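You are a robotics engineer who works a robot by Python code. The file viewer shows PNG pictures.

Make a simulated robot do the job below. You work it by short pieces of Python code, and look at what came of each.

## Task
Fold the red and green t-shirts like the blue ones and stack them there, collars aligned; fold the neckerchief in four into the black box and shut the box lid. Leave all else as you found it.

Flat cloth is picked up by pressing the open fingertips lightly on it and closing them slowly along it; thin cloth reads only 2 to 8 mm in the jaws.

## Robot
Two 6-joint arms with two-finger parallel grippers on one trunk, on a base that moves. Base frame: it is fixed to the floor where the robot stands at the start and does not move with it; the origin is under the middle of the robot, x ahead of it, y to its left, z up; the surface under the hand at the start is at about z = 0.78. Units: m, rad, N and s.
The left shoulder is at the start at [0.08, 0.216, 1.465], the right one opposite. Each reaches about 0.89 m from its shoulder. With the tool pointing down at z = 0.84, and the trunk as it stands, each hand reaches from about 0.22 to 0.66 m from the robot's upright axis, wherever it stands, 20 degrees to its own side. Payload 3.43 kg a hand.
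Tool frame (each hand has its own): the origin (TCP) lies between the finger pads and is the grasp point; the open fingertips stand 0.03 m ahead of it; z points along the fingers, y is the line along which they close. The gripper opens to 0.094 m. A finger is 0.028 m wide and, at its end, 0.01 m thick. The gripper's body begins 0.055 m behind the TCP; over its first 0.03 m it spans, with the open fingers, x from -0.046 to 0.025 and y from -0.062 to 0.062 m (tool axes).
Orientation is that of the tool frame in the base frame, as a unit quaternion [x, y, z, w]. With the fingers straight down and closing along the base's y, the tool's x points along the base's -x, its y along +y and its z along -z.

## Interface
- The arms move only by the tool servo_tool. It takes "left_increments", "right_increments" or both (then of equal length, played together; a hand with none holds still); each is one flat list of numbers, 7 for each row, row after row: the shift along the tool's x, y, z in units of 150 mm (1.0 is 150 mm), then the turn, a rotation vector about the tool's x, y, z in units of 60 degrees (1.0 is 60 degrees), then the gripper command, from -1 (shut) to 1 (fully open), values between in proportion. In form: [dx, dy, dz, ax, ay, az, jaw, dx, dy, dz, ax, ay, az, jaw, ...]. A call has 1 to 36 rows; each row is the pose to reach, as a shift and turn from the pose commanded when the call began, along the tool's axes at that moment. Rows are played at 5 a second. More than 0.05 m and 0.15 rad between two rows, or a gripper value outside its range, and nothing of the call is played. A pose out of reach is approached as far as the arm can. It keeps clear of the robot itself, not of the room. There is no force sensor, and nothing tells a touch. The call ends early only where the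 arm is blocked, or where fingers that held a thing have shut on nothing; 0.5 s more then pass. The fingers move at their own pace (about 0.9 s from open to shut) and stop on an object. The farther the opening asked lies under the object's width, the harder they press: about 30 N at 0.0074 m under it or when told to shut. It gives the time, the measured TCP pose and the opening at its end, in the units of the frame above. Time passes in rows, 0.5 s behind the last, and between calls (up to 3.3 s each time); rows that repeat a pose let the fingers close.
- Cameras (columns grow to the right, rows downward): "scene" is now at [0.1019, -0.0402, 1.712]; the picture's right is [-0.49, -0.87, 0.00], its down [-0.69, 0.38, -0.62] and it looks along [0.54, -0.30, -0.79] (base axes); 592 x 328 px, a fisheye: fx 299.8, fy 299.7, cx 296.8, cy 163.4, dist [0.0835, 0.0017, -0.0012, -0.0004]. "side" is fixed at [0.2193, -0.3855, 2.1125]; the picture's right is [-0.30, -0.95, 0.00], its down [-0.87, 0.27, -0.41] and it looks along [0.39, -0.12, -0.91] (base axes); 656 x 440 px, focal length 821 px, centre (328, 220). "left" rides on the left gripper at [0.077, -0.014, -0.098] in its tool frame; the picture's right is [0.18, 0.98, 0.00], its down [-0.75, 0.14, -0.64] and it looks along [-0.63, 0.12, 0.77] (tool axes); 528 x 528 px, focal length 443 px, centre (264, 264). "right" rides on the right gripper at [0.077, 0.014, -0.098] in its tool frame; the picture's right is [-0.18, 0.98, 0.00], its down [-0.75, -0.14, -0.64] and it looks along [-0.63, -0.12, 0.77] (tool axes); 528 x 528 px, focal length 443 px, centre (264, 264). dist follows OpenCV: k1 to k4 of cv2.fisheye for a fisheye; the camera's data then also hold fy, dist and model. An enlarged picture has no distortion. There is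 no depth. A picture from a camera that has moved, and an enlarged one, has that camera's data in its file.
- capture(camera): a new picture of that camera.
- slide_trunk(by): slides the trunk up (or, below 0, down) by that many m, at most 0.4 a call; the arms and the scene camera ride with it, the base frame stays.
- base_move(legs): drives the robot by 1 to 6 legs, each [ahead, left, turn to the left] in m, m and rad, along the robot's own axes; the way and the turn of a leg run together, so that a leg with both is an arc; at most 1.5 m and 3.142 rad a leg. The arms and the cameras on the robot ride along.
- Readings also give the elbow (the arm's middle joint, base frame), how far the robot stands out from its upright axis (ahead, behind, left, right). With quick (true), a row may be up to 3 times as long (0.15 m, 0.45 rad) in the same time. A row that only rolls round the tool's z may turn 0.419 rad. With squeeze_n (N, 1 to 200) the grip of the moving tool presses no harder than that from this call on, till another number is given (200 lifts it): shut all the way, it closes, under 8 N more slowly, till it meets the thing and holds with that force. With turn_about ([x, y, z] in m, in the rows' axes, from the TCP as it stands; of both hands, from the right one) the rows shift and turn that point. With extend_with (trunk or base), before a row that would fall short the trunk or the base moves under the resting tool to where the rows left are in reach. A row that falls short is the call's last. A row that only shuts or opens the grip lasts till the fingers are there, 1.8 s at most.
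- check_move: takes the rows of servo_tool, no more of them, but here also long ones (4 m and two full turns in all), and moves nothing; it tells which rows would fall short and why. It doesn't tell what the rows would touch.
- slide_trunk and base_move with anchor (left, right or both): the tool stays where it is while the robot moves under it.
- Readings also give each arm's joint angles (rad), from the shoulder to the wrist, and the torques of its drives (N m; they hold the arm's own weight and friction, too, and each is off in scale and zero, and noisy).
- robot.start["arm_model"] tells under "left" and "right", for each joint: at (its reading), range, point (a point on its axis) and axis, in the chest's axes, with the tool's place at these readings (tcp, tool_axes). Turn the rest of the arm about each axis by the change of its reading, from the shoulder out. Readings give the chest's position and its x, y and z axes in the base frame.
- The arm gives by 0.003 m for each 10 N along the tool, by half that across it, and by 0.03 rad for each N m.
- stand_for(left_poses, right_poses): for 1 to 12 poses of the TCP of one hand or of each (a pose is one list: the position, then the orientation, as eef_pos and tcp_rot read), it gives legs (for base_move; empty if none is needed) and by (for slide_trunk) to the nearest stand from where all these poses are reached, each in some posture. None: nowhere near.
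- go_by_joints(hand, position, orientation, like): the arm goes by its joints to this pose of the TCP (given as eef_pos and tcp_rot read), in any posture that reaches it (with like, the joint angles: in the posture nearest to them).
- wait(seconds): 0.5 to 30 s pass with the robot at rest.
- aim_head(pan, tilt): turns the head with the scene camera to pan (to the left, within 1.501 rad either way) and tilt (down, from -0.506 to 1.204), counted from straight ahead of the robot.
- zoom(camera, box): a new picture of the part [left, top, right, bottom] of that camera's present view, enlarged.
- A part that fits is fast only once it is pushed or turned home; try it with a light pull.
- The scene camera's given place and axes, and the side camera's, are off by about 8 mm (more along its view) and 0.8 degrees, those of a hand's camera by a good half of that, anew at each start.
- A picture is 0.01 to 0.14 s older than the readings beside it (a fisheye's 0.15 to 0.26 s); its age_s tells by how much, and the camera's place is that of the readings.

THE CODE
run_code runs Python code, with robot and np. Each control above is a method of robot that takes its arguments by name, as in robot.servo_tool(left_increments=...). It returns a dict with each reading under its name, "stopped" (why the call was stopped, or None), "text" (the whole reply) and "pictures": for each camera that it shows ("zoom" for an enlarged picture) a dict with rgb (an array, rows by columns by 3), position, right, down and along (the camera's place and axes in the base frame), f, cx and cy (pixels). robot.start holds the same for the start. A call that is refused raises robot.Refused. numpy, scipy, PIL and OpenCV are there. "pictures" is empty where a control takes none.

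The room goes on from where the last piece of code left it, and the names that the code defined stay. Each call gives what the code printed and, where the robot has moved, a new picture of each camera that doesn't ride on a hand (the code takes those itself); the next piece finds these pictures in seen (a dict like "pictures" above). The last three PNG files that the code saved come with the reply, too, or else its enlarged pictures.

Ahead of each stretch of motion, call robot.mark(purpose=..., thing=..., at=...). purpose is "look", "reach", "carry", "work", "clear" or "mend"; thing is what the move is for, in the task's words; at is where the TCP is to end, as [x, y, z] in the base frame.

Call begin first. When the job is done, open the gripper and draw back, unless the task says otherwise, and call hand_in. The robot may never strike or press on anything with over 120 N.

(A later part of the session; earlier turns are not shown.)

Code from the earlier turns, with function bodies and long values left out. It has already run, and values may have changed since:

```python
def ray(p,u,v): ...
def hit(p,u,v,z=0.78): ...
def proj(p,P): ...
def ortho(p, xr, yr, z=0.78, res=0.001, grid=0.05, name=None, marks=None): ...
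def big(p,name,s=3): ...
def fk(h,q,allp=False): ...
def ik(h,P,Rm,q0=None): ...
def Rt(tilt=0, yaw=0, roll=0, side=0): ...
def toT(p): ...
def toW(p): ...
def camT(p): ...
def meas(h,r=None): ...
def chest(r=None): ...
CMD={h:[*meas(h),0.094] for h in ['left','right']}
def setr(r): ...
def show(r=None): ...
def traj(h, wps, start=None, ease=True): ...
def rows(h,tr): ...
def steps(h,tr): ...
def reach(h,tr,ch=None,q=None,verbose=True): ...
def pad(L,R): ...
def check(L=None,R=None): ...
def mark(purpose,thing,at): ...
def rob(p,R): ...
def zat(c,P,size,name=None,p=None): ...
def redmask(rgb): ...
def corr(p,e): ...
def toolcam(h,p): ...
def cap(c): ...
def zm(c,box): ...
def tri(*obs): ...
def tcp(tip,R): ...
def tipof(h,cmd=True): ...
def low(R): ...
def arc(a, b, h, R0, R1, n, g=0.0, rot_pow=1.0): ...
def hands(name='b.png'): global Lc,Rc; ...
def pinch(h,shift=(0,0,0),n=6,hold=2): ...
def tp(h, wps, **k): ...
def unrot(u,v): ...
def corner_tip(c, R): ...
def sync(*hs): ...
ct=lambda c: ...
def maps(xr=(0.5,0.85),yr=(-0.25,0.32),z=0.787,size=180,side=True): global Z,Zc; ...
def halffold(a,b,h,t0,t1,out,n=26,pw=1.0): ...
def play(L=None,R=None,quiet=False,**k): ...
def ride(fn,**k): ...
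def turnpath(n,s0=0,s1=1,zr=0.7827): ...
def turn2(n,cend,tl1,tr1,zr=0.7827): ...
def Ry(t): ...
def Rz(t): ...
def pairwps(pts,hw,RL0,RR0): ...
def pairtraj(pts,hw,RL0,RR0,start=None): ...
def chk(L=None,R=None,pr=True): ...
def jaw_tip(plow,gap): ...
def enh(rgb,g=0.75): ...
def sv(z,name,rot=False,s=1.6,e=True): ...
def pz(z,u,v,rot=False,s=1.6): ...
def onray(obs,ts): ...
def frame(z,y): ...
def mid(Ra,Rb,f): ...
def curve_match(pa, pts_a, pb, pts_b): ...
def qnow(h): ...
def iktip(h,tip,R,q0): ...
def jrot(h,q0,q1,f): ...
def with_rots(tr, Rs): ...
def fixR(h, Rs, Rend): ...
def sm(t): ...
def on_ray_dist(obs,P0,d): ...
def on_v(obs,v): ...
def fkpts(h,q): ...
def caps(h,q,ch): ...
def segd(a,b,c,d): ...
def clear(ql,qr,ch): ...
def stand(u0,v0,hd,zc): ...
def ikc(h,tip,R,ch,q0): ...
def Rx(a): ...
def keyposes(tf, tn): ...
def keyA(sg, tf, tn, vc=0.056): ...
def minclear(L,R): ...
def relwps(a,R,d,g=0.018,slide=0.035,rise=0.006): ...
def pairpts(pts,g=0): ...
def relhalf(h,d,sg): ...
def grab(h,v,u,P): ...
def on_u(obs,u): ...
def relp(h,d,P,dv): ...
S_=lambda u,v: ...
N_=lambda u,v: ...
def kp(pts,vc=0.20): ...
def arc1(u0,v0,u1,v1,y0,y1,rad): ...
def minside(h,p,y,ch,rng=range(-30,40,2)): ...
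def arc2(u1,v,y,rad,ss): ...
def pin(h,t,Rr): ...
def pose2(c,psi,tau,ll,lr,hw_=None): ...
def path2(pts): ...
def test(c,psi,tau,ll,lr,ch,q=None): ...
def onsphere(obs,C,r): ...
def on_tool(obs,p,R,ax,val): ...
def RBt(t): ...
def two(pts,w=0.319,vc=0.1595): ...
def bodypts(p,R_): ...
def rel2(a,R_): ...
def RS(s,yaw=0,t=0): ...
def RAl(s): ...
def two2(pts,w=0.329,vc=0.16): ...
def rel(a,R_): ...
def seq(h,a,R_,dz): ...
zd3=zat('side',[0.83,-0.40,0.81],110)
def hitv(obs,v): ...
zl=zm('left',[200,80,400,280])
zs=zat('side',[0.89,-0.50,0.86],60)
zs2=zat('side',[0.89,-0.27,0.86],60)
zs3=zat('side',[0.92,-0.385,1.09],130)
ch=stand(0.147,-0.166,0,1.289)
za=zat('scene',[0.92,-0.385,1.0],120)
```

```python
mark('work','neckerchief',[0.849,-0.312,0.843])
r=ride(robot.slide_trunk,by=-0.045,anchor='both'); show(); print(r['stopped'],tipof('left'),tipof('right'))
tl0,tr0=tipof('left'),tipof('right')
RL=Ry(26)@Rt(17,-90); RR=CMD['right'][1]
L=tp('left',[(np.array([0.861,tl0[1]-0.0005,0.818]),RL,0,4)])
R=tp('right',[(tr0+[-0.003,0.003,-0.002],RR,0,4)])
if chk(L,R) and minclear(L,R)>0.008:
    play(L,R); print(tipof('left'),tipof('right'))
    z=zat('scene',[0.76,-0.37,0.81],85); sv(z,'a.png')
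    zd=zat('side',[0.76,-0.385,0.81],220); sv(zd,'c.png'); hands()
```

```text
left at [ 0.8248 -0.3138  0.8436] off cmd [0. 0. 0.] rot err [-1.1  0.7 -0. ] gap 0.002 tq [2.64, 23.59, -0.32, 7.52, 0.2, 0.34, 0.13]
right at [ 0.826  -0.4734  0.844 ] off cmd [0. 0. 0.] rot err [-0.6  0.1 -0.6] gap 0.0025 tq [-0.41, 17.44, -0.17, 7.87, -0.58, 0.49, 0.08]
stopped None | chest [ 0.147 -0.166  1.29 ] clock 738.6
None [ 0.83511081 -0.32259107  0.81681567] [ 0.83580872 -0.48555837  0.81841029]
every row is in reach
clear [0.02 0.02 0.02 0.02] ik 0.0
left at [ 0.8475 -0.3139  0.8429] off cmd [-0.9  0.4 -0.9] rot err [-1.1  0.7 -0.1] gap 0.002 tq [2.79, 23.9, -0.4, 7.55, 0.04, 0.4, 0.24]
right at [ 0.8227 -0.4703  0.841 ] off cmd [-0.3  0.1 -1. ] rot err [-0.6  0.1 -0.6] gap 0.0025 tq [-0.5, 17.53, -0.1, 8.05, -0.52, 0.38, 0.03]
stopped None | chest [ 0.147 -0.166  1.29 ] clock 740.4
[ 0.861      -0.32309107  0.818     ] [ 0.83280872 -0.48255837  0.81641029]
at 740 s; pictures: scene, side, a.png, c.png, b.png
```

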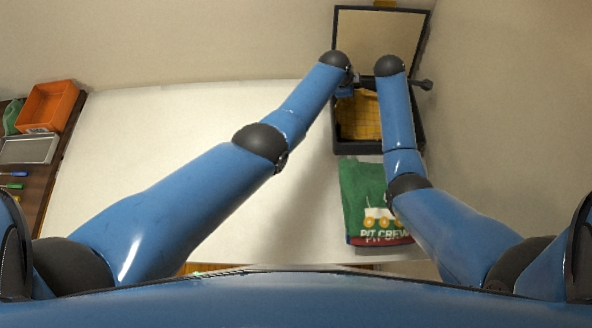

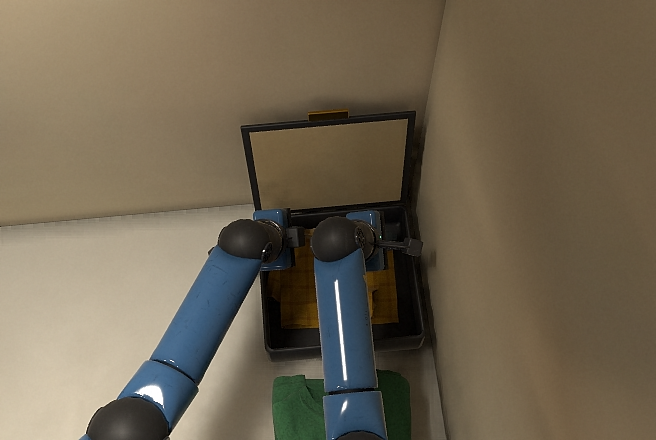

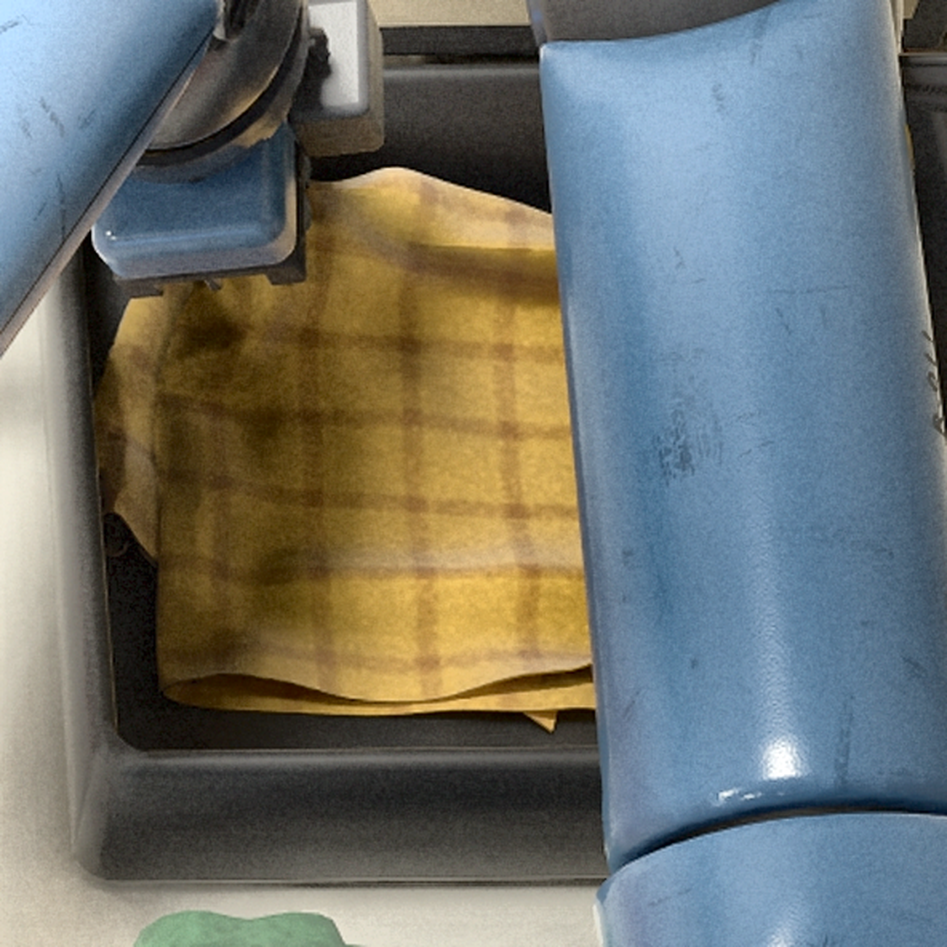

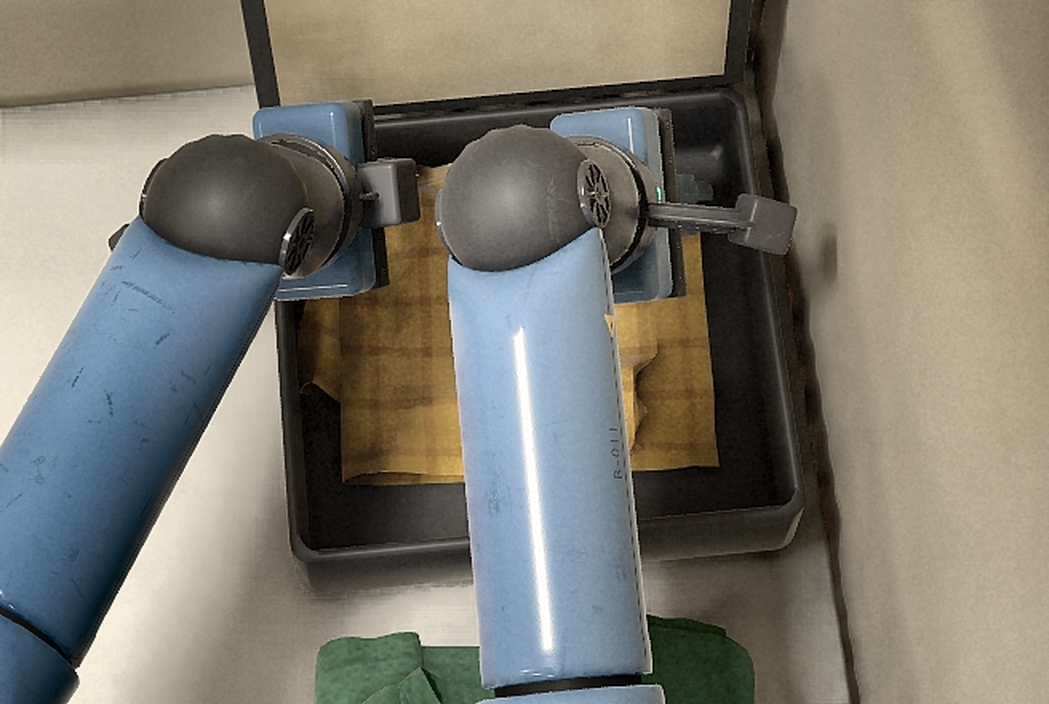

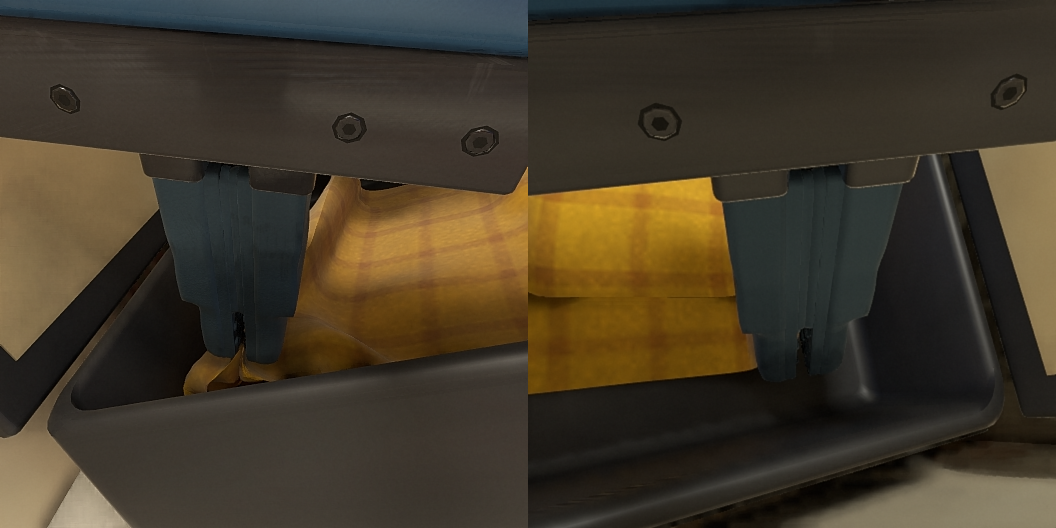

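```python
for nm,(a,b) in dict(farL=(302,390),farE=(341,402),nearL=(343,480),NI=(718,466),NO=(632,458)).items():
    print(nm,hit(*pz(zd,a,b),z=0.792).round(3))
print('peek',hit(*pz(z,552,730),z=0.786).round(3),hit(*pz(z,525,712),z=0.786).round(3),hit(*pz(z,557,712),z=0.786).round(3),'nearL',hit(*pz(z,163,697),z=0.788).round(3))
z2=zat('scene',[0.72,-0.34,0.79],50); sv(z2,'a.png')
zd2=zat('side',[0.74,-0.31,0.79],80); sv(zd2,'c.png')
zl=zm('left',[200,80,400,280]); sv(zl,'b.png',True,1.8)
```

```text
farL [ 0.756 -0.266  0.792]
farE [ 0.748 -0.286  0.792]
nearL [ 0.705 -0.284  0.792]
NI [ 0.694 -0.48   0.792]
NO [ 0.703 -0.436  0.792]
peek [ 0.696 -0.393  0.786] [ 0.702 -0.386  0.786] [ 0.702 -0.395  0.786] nearL [ 0.706 -0.285  0.788]
at 740 s; pictures: a.png, c.png, b.png
```

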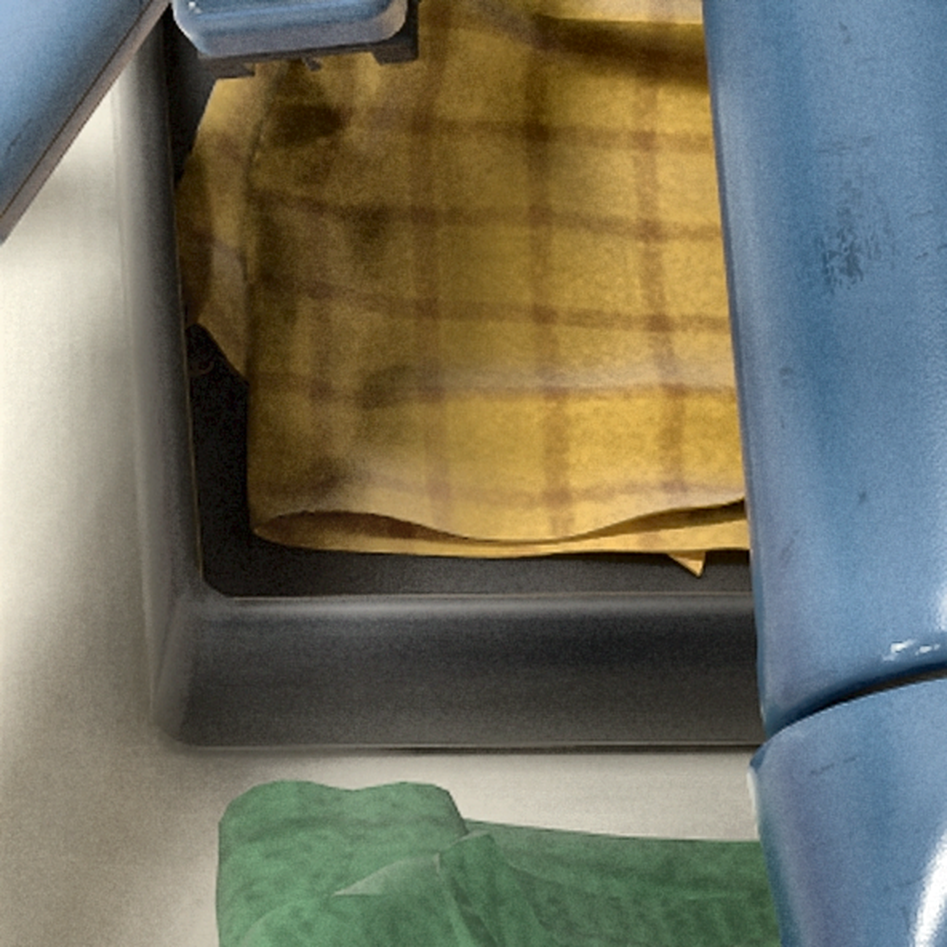

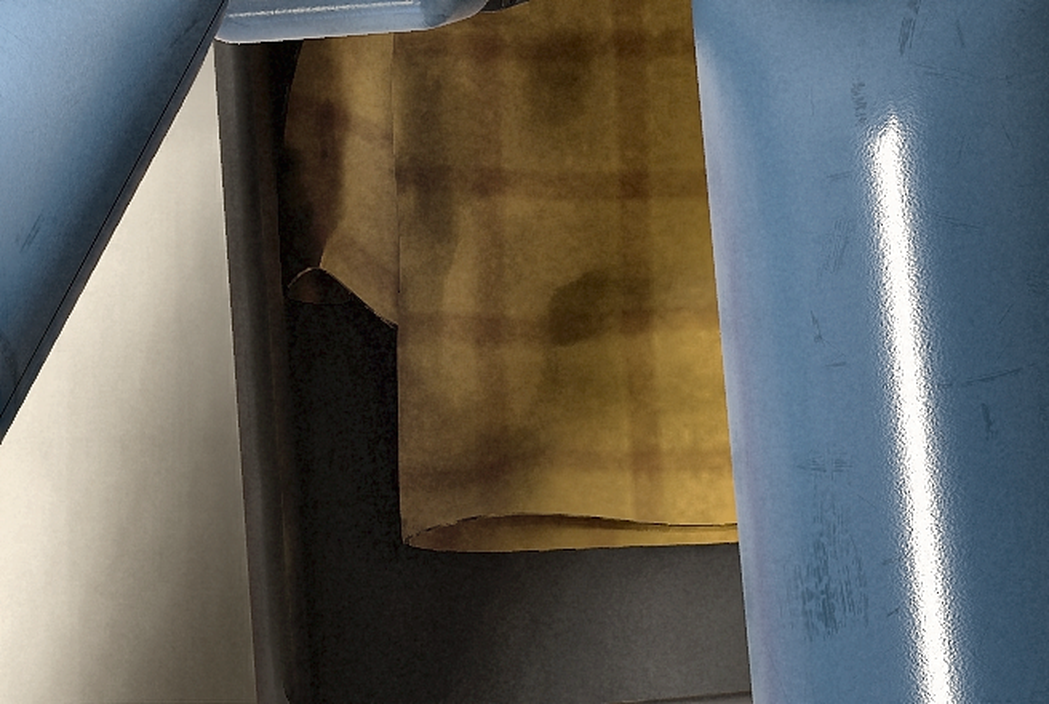

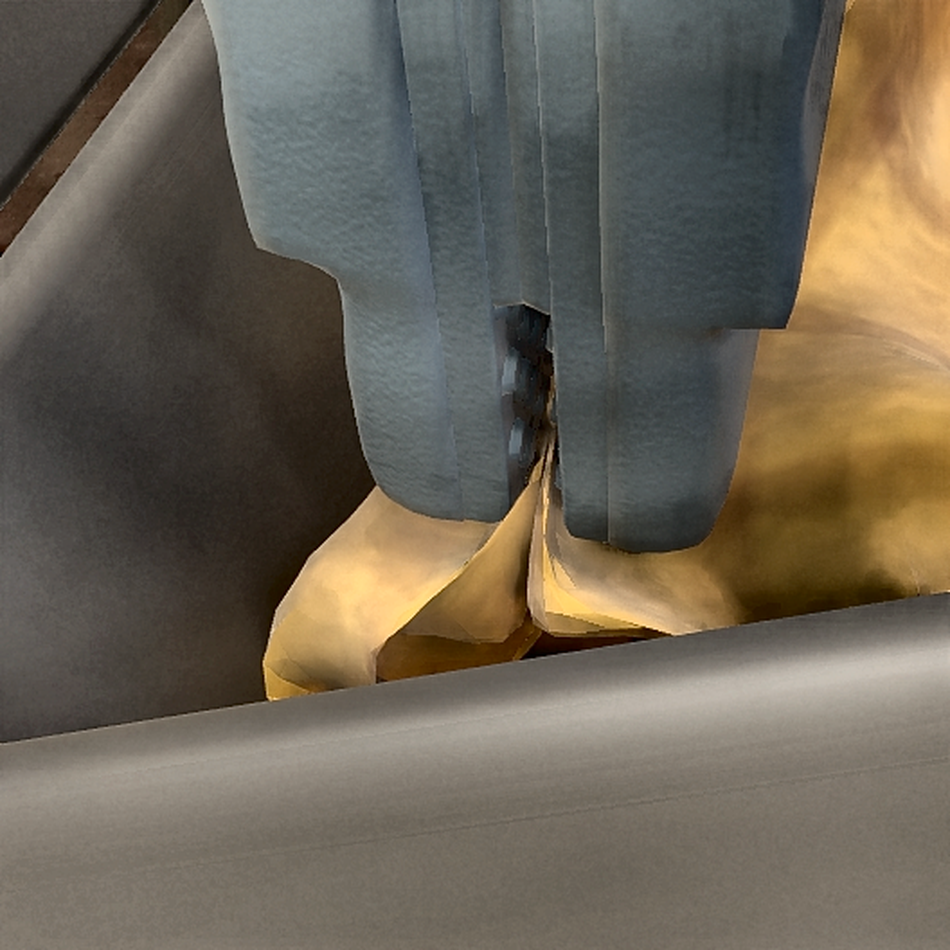

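```python
hw=0.0812
ptsA=[(0.85,0.87),(0.85,0.93),(0.86,0.985),(0.878,0.985),(0.88,0.955),(0.83,0.95),(0.80,0.94),(0.77,0.918),(0.735,0.885),(0.705,0.85),(0.685,0.82)]
for zc in (1.29,1.333):
    ch=stand(0.147,-0.166,0,zc); print('trunk',zc)
    for u,zz in ptsA:
        ok=[];cl=[]
        for tau in (0,5,10,15,20,25,30,35,40,45,50):
            (a,A),(b,B)=pose2([u,-0.401,zz],0,tau,18,24)
            ql,e1=ikc('left',a,A,ch,qnow('left')); qr,e2=ikc('right',b,B,ch,qnow('right'))
            if max(e1,e2)<0.001: ok.append(tau); cl.append(clear(ql,qr,ch))
        print('  ',u,zz,ok,round(min(cl),3) if cl else None)
for tau,zz in [(5,0.815),(10,0.82),(15,0.825),(20,0.835),(25,0.845)]:
    (a,A),(b,B)=pose2([0.688,-0.401,zz],0,tau,18,24)
    for t_,R_ in ((a,A),(b,B)):
        P=bodypts(tcp(t_,R_),R_); print(tau,zz,P[P[:,2].argmin()].round(3),P[:,0].min().round(3),end=' | ')
    print()
```

```text
trunk 1.29
   0.85 0.87 [15, 20, 25, 30, 35, 40, 45, 50] 0.026
   0.85 0.93 [10, 15, 20, 25, 30, 35, 40, 45, 50] 0.026
   0.86 0.985 [10, 15, 20, 25, 30, 35, 40, 45, 50] 0.026
   0.878 0.985 [15, 20, 25, 30, 35, 40, 45, 50] 0.026
   0.88 0.955 [15, 20, 25, 30, 35, 40, 45, 50] 0.026
   0.83 0.95 [0, 5, 10, 15, 20, 25, 30, 35, 40, 45, 50] 0.026
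   0.8 0.94 [0, 5, 10, 15, 20, 25, 30, 35, 40, 45, 50] 0.026
   0.77 0.918 [5, 10, 15, 20, 25, 30, 35, 40, 45, 50] 0.026
   0.735 0.885 [0, 5, 10, 15, 20, 25, 30, 35, 40, 45, 50] 0.026
   0.705 0.85 [0, 5, 10, 15, 20, 25, 30, 35, 40, 45, 50] 0.026
   0.685 0.82 [0, 5, 10, 15, 20, 25, 30, 35, 40, 45, 50] 0.026
trunk 1.333
   0.85 0.87 [15, 20, 25, 30, 35, 40, 45, 50] 0.026
   0.85 0.93 [10, 15, 20, 25, 30, 35, 40, 45, 50] 0.026
   0.86 0.985 [10, 15, 20, 25, 30, 35, 40, 45, 50] 0.026
   0.878 0.985 [15, 20, 25, 30, 35, 40, 45, 50] 0.026
   0.88 0.955 [15, 20, 25, 30, 35, 40, 45, 50] 0.026
   0.83 0.95 [5, 10, 15, 20, 25, 30, 35, 40, 45, 50] 0.026
   0.8 0.94 [0, 5, 10, 15, 20, 25, 30, 35, 40, 45, 50] 0.026
   0.77 0.918 [0, 5, 10, 15, 20, 25, 30, 35, 40, 45, 50] 0.026
   0.735 0.885 [0, 5, 10, 15, 20, 25, 30, 35, 40, 45, 50] 0.026
   0.705 0.85 [0, 5, 10, 15, 20, 25, 30, 35, 40, 45, 50] 0.026
   0.685 0.82 [0, 5, 10, 15, 20, 25, 30, 35, 40, 45, 50] 0.026
5 0.815 [ 0.62  -0.27   0.882] 0.615 | 5 0.815 [ 0.621 -0.406  0.868] 0.616 | 
10 0.82 [ 0.614 -0.27   0.881] 0.605 | 10 0.82 [ 0.617 -0.406  0.867] 0.607 | 
15 0.825 [ 0.609 -0.27   0.88 ] 0.596 | 15 0.825 [ 0.613 -0.406  0.866] 0.598 | 
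20 0.835 [ 0.605 -0.27   0.882] 0.587 | 20 0.835 [ 0.61  -0.406  0.869] 0.59 | 
25 0.845 [ 0.601 -0.27   0.885] 0.58 | 25 0.845 [ 0.607 -0.406  0.872] 0.583 |
at 740 s; pictures: none, as the robot has not moved
```

```python
L,R=path2([([0.843,-0.402,0.865],0,23,18,24,3),([0.842,-0.402,0.93],0,21,19,24,4),([0.85,-0.402,0.985],0,22,20,24,4),([0.872,-0.402,0.985],0,24,20,24,3)])
if chk(L,R) and minclear(L,R)>0.008:
    mark('mend','neckerchief',[0.86,-0.31,1.01])
    play(L,R); print(tipof('left'),tipof('right'))
    z=zat('scene',[0.83,-0.38,0.87],85); sv(z,'a.png')
    zd=zat('side',[0.82,-0.385,0.85],200); sv(zd,'c.png'); hands()
```

```text
every row is in reach
clear [0.02 0.02 0.03 0.03 0.03 0.03 0.03 0.03 0.03 0.03 0.03 0.03 0.03 0.03] ik 0.0
left at [ 0.8609 -0.3069  1.01  ] off cmd [ 0.3  3.6 -0.8] rot err [-1.1  0.4  0. ] gap 0.002 tq [2.72, 25.24, -0.11, 7.93, 0.06, 0.41, 0.14]
right at [ 0.8614 -0.4691  1.0092] off cmd [ 0.5  1.9 -0.8] rot err [-0.8  0.1 -0.5] gap 0.0025 tq [-0.12, 19.47, -0.09, 7.73, -0.44, 0.47, -0.03]
stopped None | chest [ 0.147 -0.166  1.29 ] clock 743.7
[ 0.872  -0.3208  0.985 ] [ 0.872  -0.4832  0.985 ]
at 744 s; pictures: scene, side, a.png, c.png, b.png
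```

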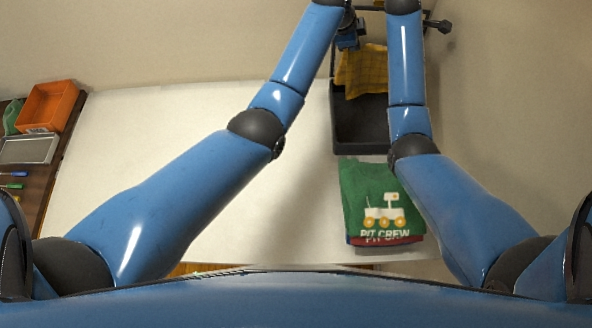

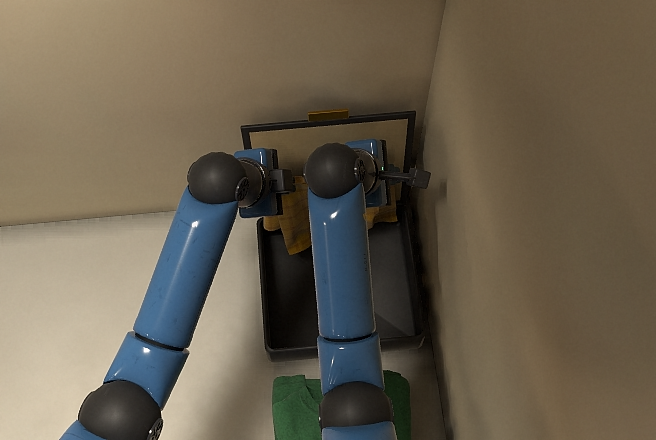

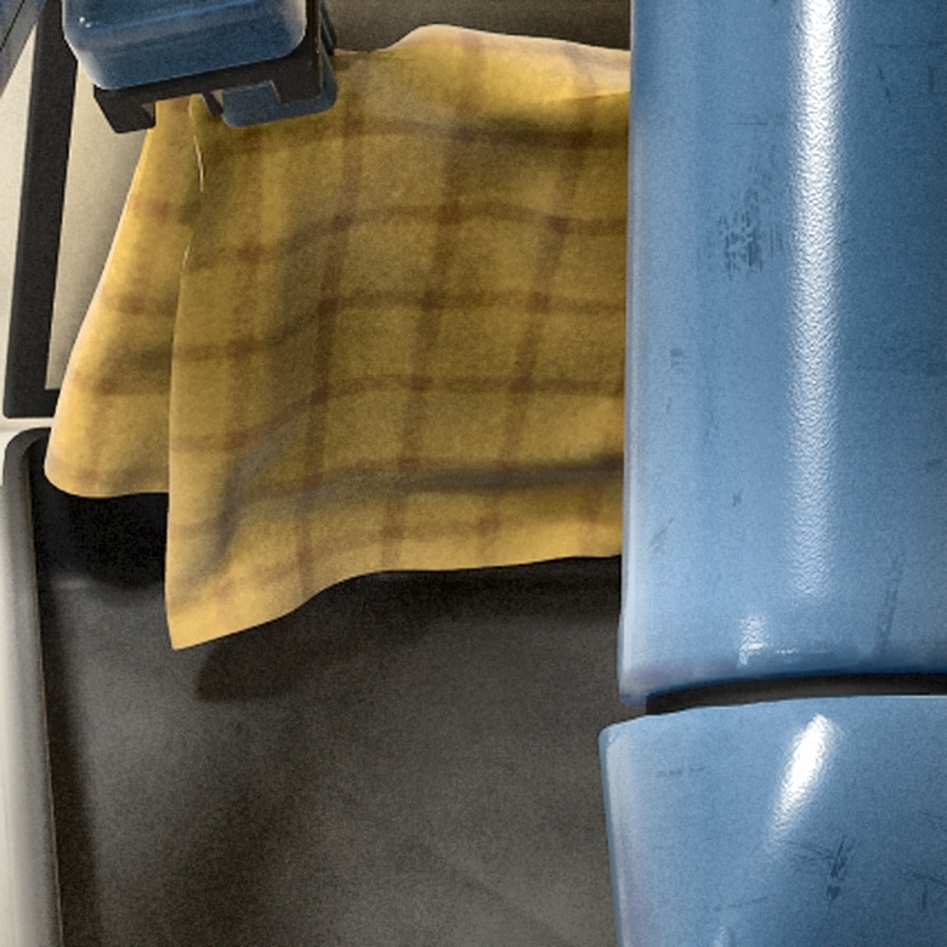

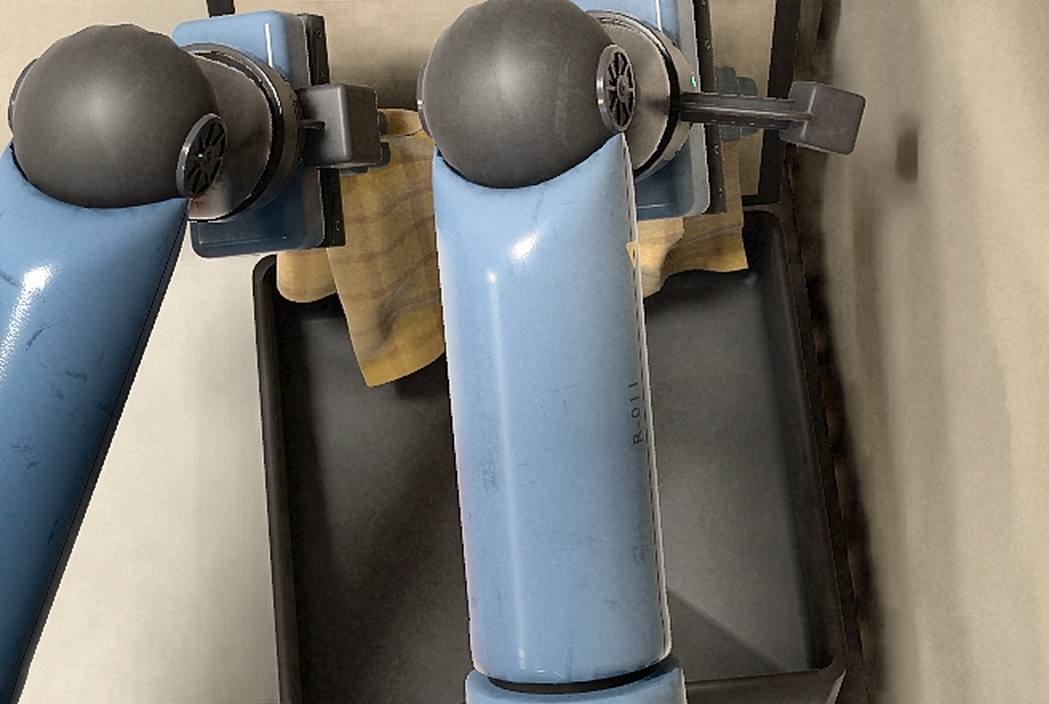

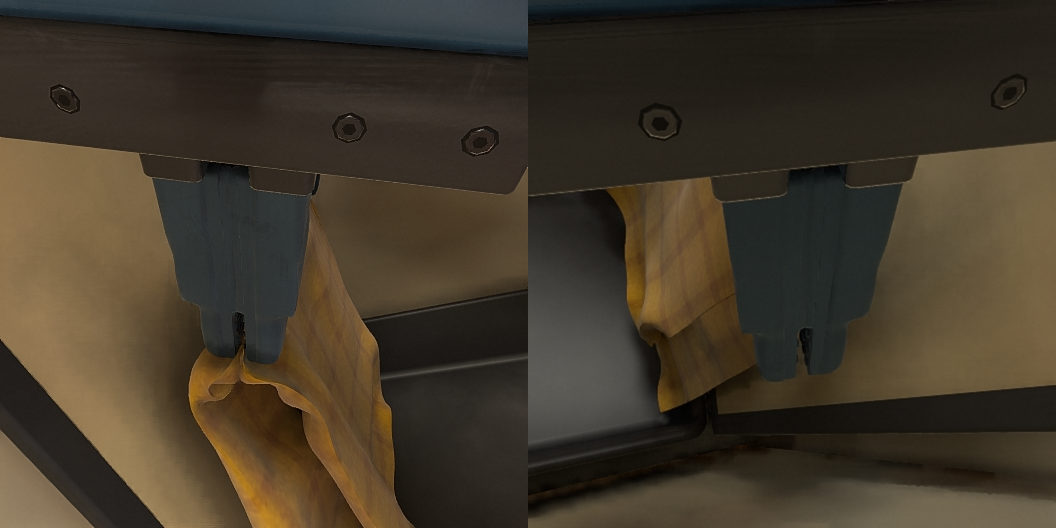

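```python
print('near tube end',tri(pz(zd,368,386),pz(z,173,649)))
print('far tube end',tri(pz(zd,280,292),pz(z,47,476)), tri(pz(zd,305,303),pz(z,100,498)))
print('near inner corner',tri(pz(zd,748,268),pz(Rc,661-528,412,True,1)))
print('near mid end', tri(pz(zd,445,352),pz(z,315,596)))
zr=zm('right',[300,80,480,260]); sv(zr,'a.png',True,1.8)
zl=zm('left',[60,0,360,300]); sv(zl,'c.png',True,1.8)
```

```text
near tube end (array([ 0.8245, -0.3071,  0.8154]), [0.9, 0.9])
far tube end (array([ 0.8647, -0.2688,  0.8458]), [1.2, 1.2]) (array([ 0.8565, -0.2821,  0.8467]), [0.7, 0.7])
near inner corner (array([ 0.8641, -0.499 ,  0.8246]), [1.2, 1.2])
near mid end (array([ 0.8313, -0.3464,  0.8318]), [0.1, 0.1])
at 744 s; pictures: a.png, c.png
```

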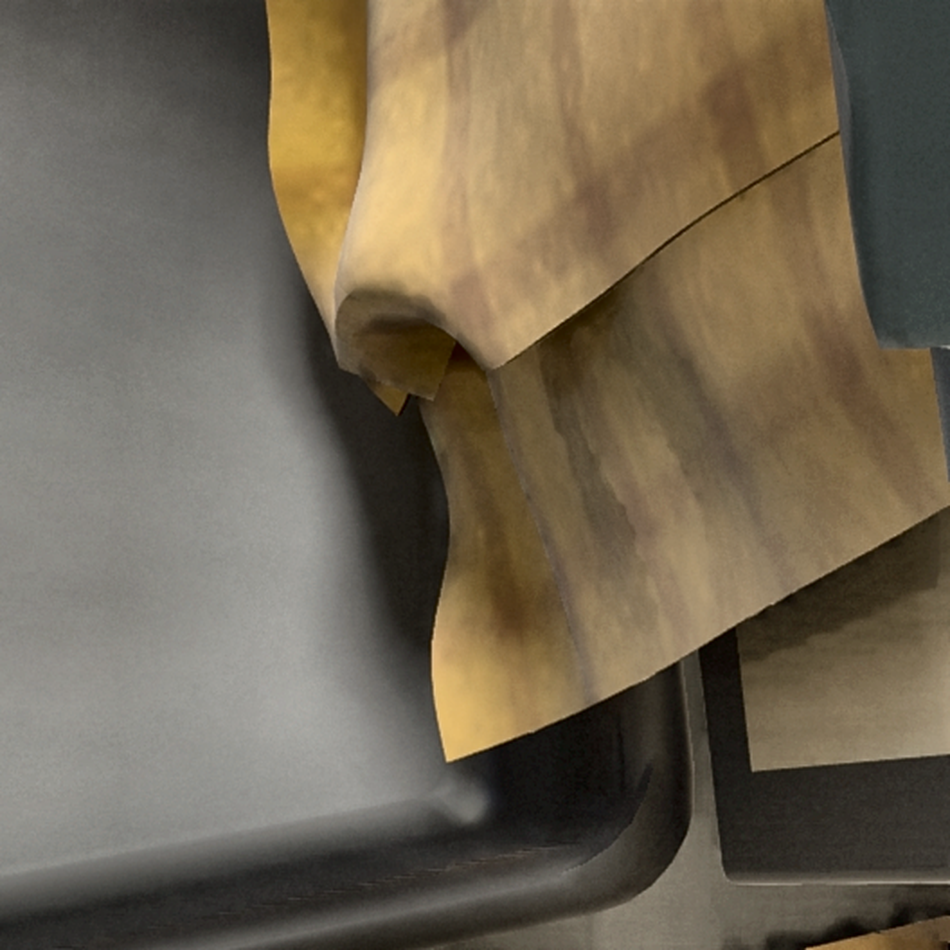

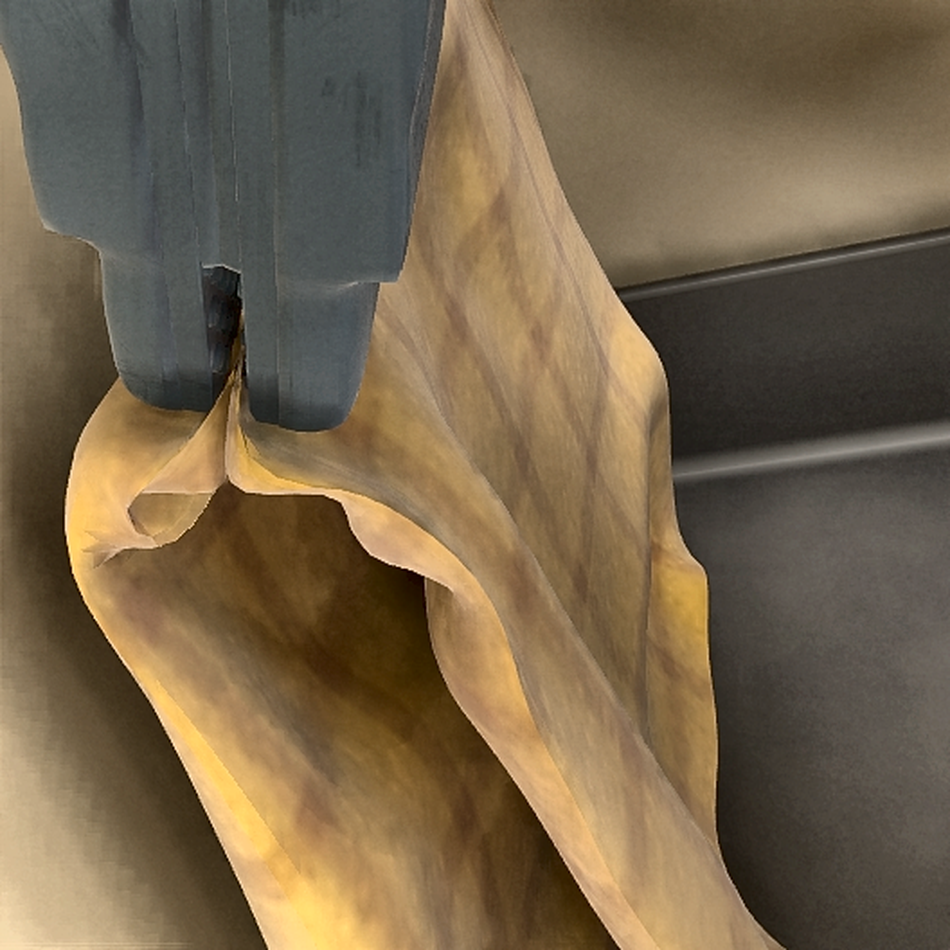

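```python
def pathA(pts):
    Lw=[];Rw=[]
    for u,v,zl_,zr_,tau,ll,lr,n in pts:
        (a,A),(b,B)=pose2([u,v,0],0,tau,ll,lr); a[2]=zl_; b[2]=zr_
        Lw.append((a,A,0,n)); Rw.append((b,B,0,n))
    return tp('left',Lw),tp('right',Rw)
L,R=pathA([(0.871,-0.403,0.958,0.952,24,20,24,3),(0.85,-0.403,0.950,0.941,24,20,24,2),(0.825,-0.403,0.946,0.937,24,20,24,2),(0.80,-0.403,0.934,0.927,24,20,24,2),(0.78,-0.403,0.917,0.912,24,20,24,2)])
if chk(L,R) and minclear(L,R)>0.008:
    mark('work','neckerchief',[0.77,-0.312,0.94])
    play(L,R); print(tipof('left'),tipof('right'))
    z=zat('scene',[0.80,-0.38,0.84],85); sv(z,'a.png')
    zd=zat('side',[0.80,-0.385,0.83],200); sv(zd,'c.png'); hands()
```

```text
every row is in reach
clear [0.03 0.03 0.03 0.03 0.03 0.03 0.03 0.03 0.03 0.03 0.03] ik 0.0
left at [ 0.7685 -0.3101  0.9423] off cmd [-0.1  1.5 -0.5] rot err [-1.1  0.4  0. ] gap 0.002 tq [2.64, 21.17, -0.24, 7.35, 0.26, 0.3, 0.2]
right at [ 0.7692 -0.4704  0.9368] off cmd [ 0.3  1.6 -0.2] rot err [-0.8  0.1 -0.5] gap 0.0025 tq [-0.22, 15.02, -0.11, 7.27, -0.38, 0.57, 0.01]
stopped None | chest [ 0.147 -0.166  1.29 ] clock 746.8
[ 0.78   -0.3218  0.917 ] [ 0.78   -0.4842  0.912 ]
at 747 s; pictures: scene, side, a.png, c.png, b.png
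```

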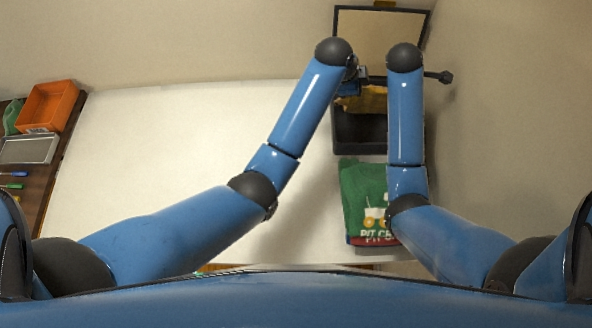

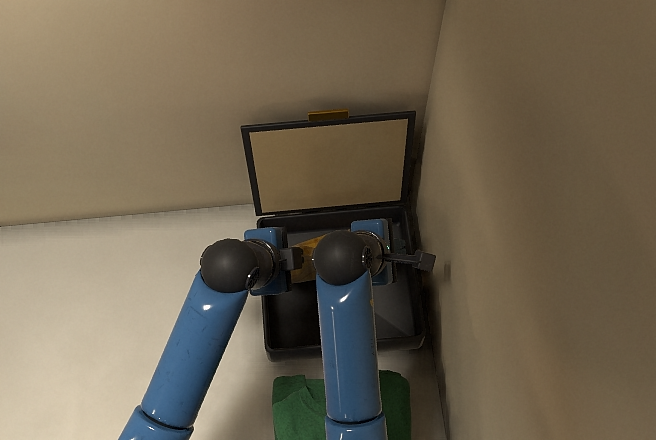

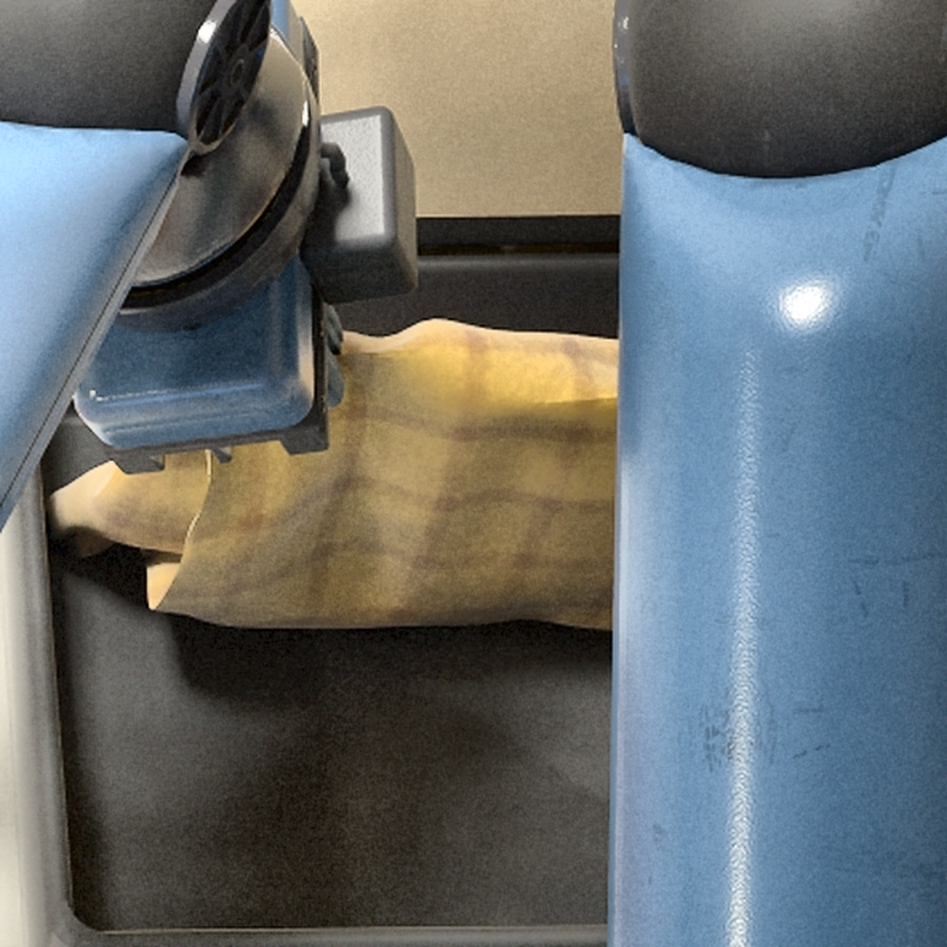

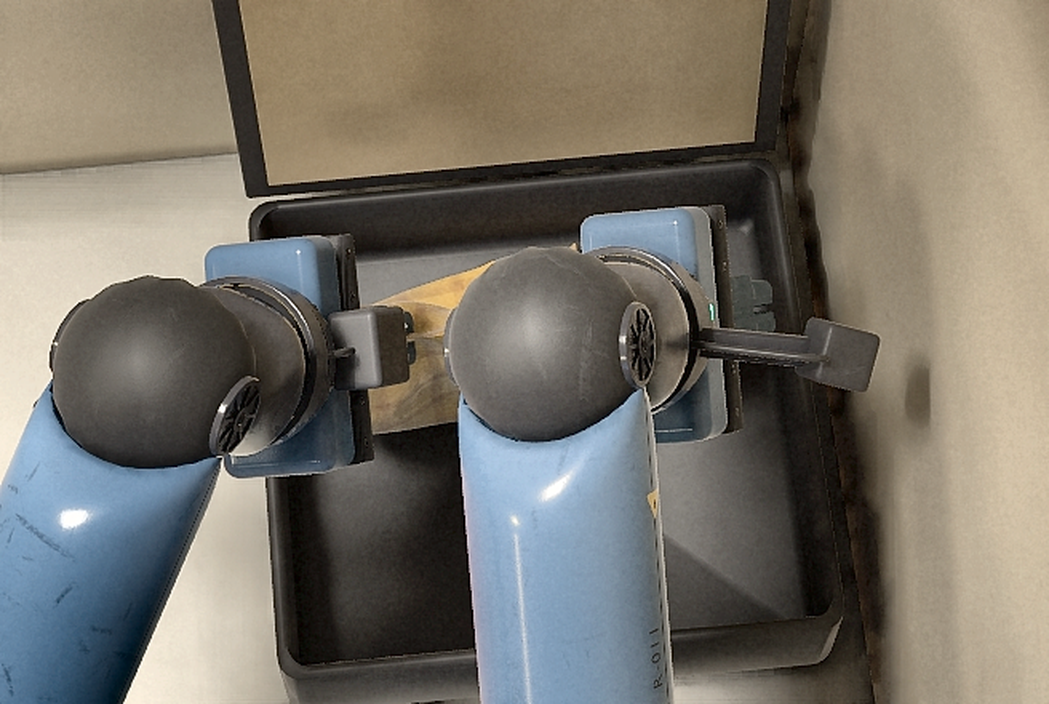

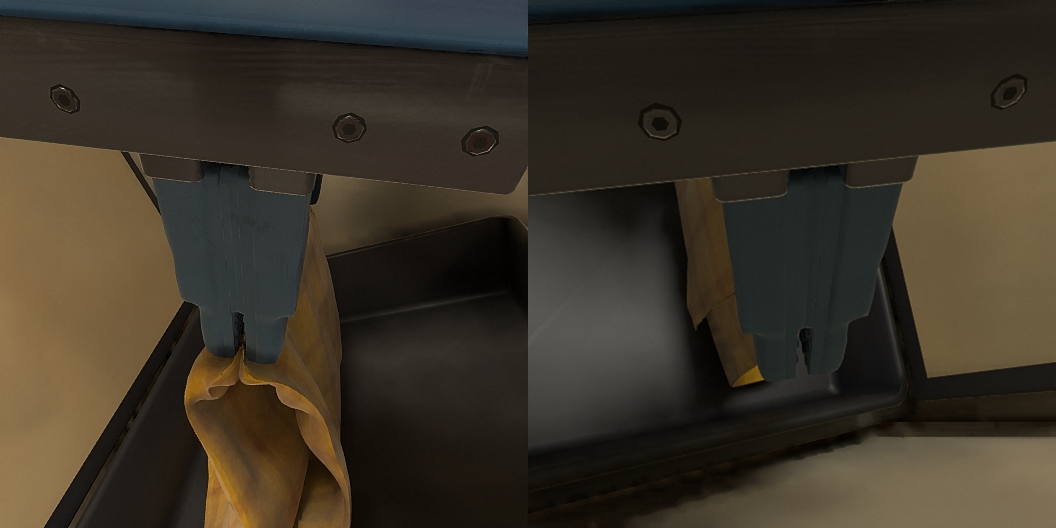

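```python
L,R=pathA([(0.752,-0.403,0.891,0.888,22,19,24,2),(0.725,-0.403,0.864,0.862,20,19,24,2),(0.702,-0.403,0.841,0.840,17,18,24,2),(0.688,-0.403,0.825,0.825,14,18,24,2)])
if chk(L,R) and minclear(L,R)>0.008:
    mark('work','neckerchief',[0.68,-0.313,0.853])
    play(L,R); print(tipof('left'),tipof('right'))
    z=zat('scene',[0.77,-0.38,0.82],90); sv(z,'a.png')
    zd=zat('side',[0.77,-0.385,0.81],200); sv(zd,'c.png'); hands()
```

```text
every row is in reach
clear [0.03 0.03 0.03 0.03 0.03 0.03 0.03 0.03] ik 0.0
left at [ 0.6797 -0.3128  0.8534] off cmd [-1.3 -0.2  0.7] rot err [-1.1  0.3  0.3] gap 0.002 tq [3.12, 17.09, -0.37, 7.5, 0.29, 0.31, 0.12]
right at [ 0.6814 -0.471   0.8516] off cmd [0.1 1.  0. ] rot err [-0.9 -0.1 -0.4] gap 0.0025 tq [-0.37, 12.24, -0.02, 7.41, -0.42, 0.24, 0.0]
stopped None | chest [ 0.147 -0.166  1.29 ] clock 748.9
[ 0.688  -0.3218  0.825 ] [ 0.688  -0.4842  0.825 ]
at 749 s; pictures: scene, side, a.png, c.png, b.png
```

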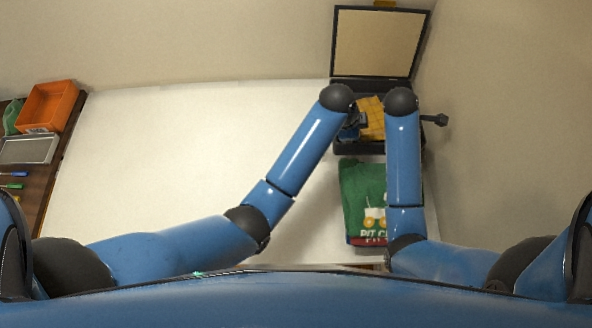

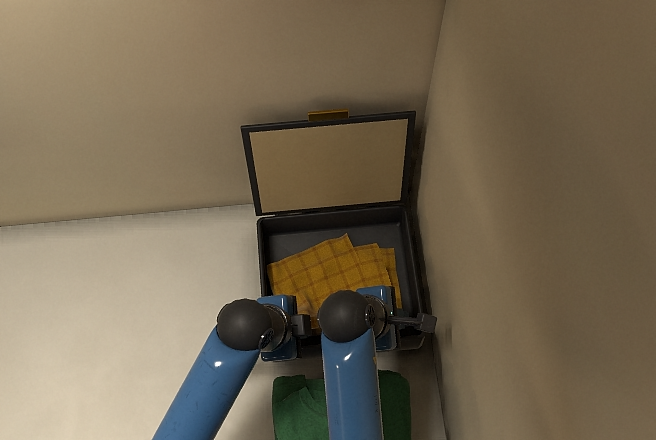

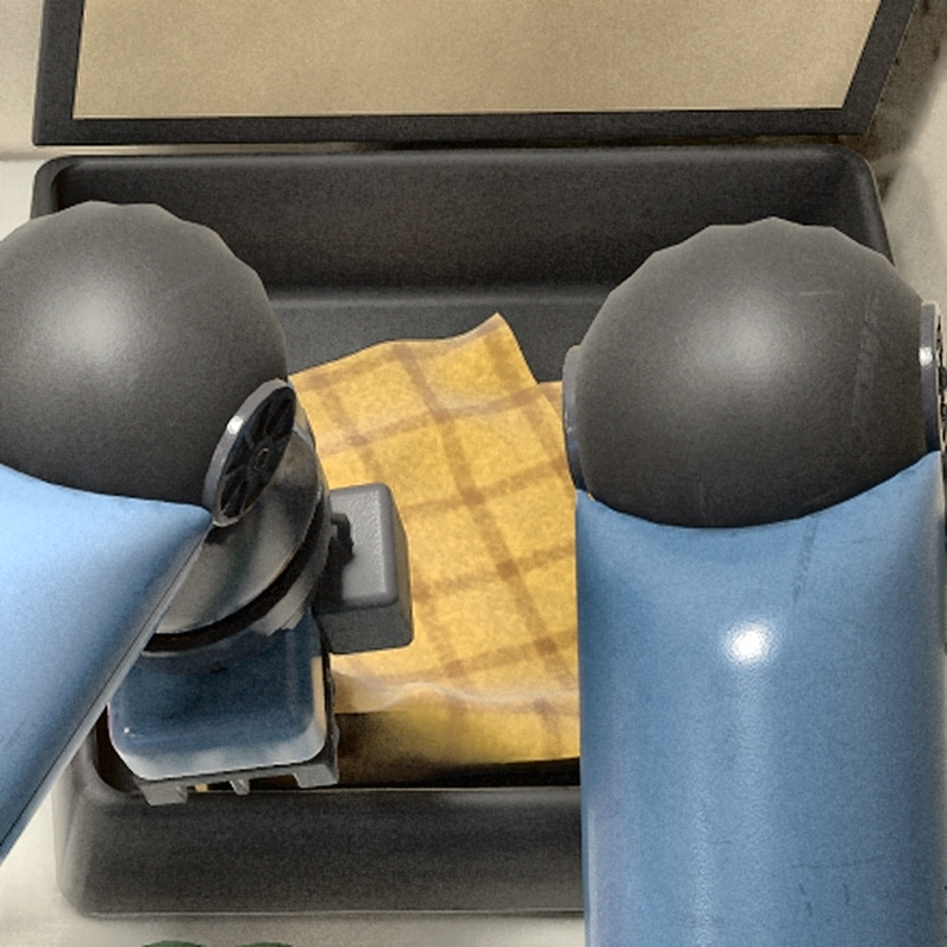

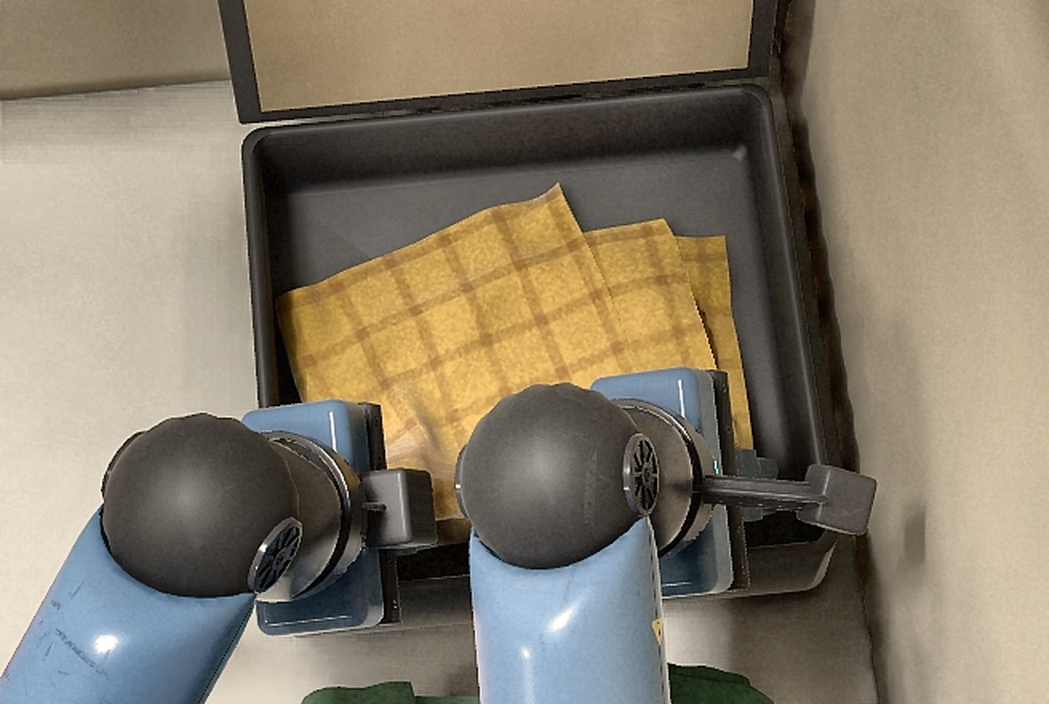

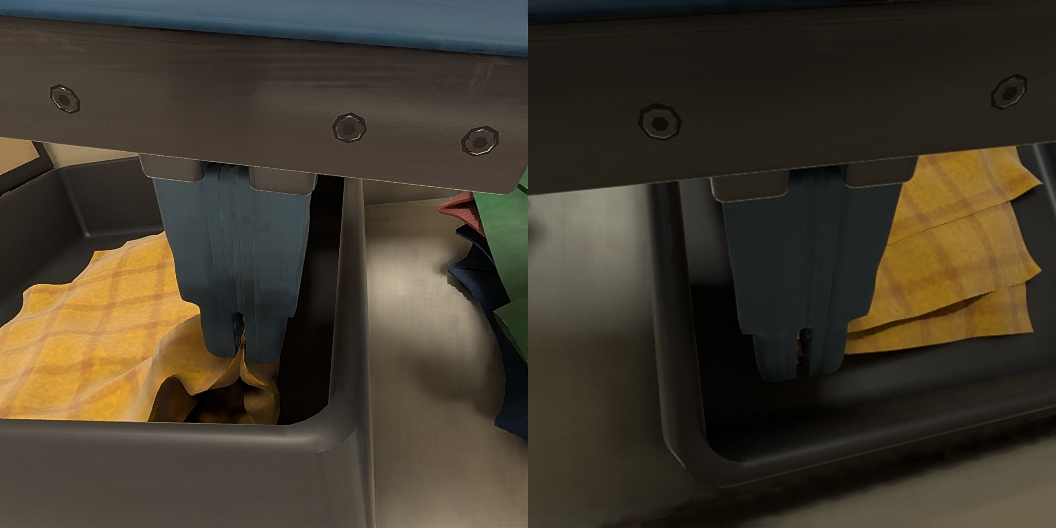

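```python
for nm,(a,b) in dict(farL=(277,297),FO=(560,184),FOedge=(612,300),FI=(665,220),FIedge=(716,368),NI=(724,237),NIedge=(753,447),Ledge=(303,400)).items():
    print(nm,hit(*pz(zd,a,b),z=0.79).round(3))
d=cap('side')
zd2=zat('side',[0.79,-0.33,0.79],100); sv(zd2,'a.png')
zd3=zat('side',[0.79,-0.44,0.79],100); sv(zd3,'c.png')
zl=zm('left',[228,60,528,360]); sv(zl,'b.png',True,1.8)
```

```text
farL [ 0.818 -0.267  0.79 ]
FO [ 0.865 -0.411  0.79 ]
FOedge [ 0.801 -0.43   0.79 ]
FI [ 0.841 -0.461  0.79 ]
FIedge [ 0.761 -0.477  0.79 ]
NI [ 0.829 -0.489  0.79 ]
NIedge [ 0.72  -0.489  0.79 ]
Ledge [ 0.764 -0.276  0.79 ]
at 749 s; pictures: a.png, c.png, b.png
```

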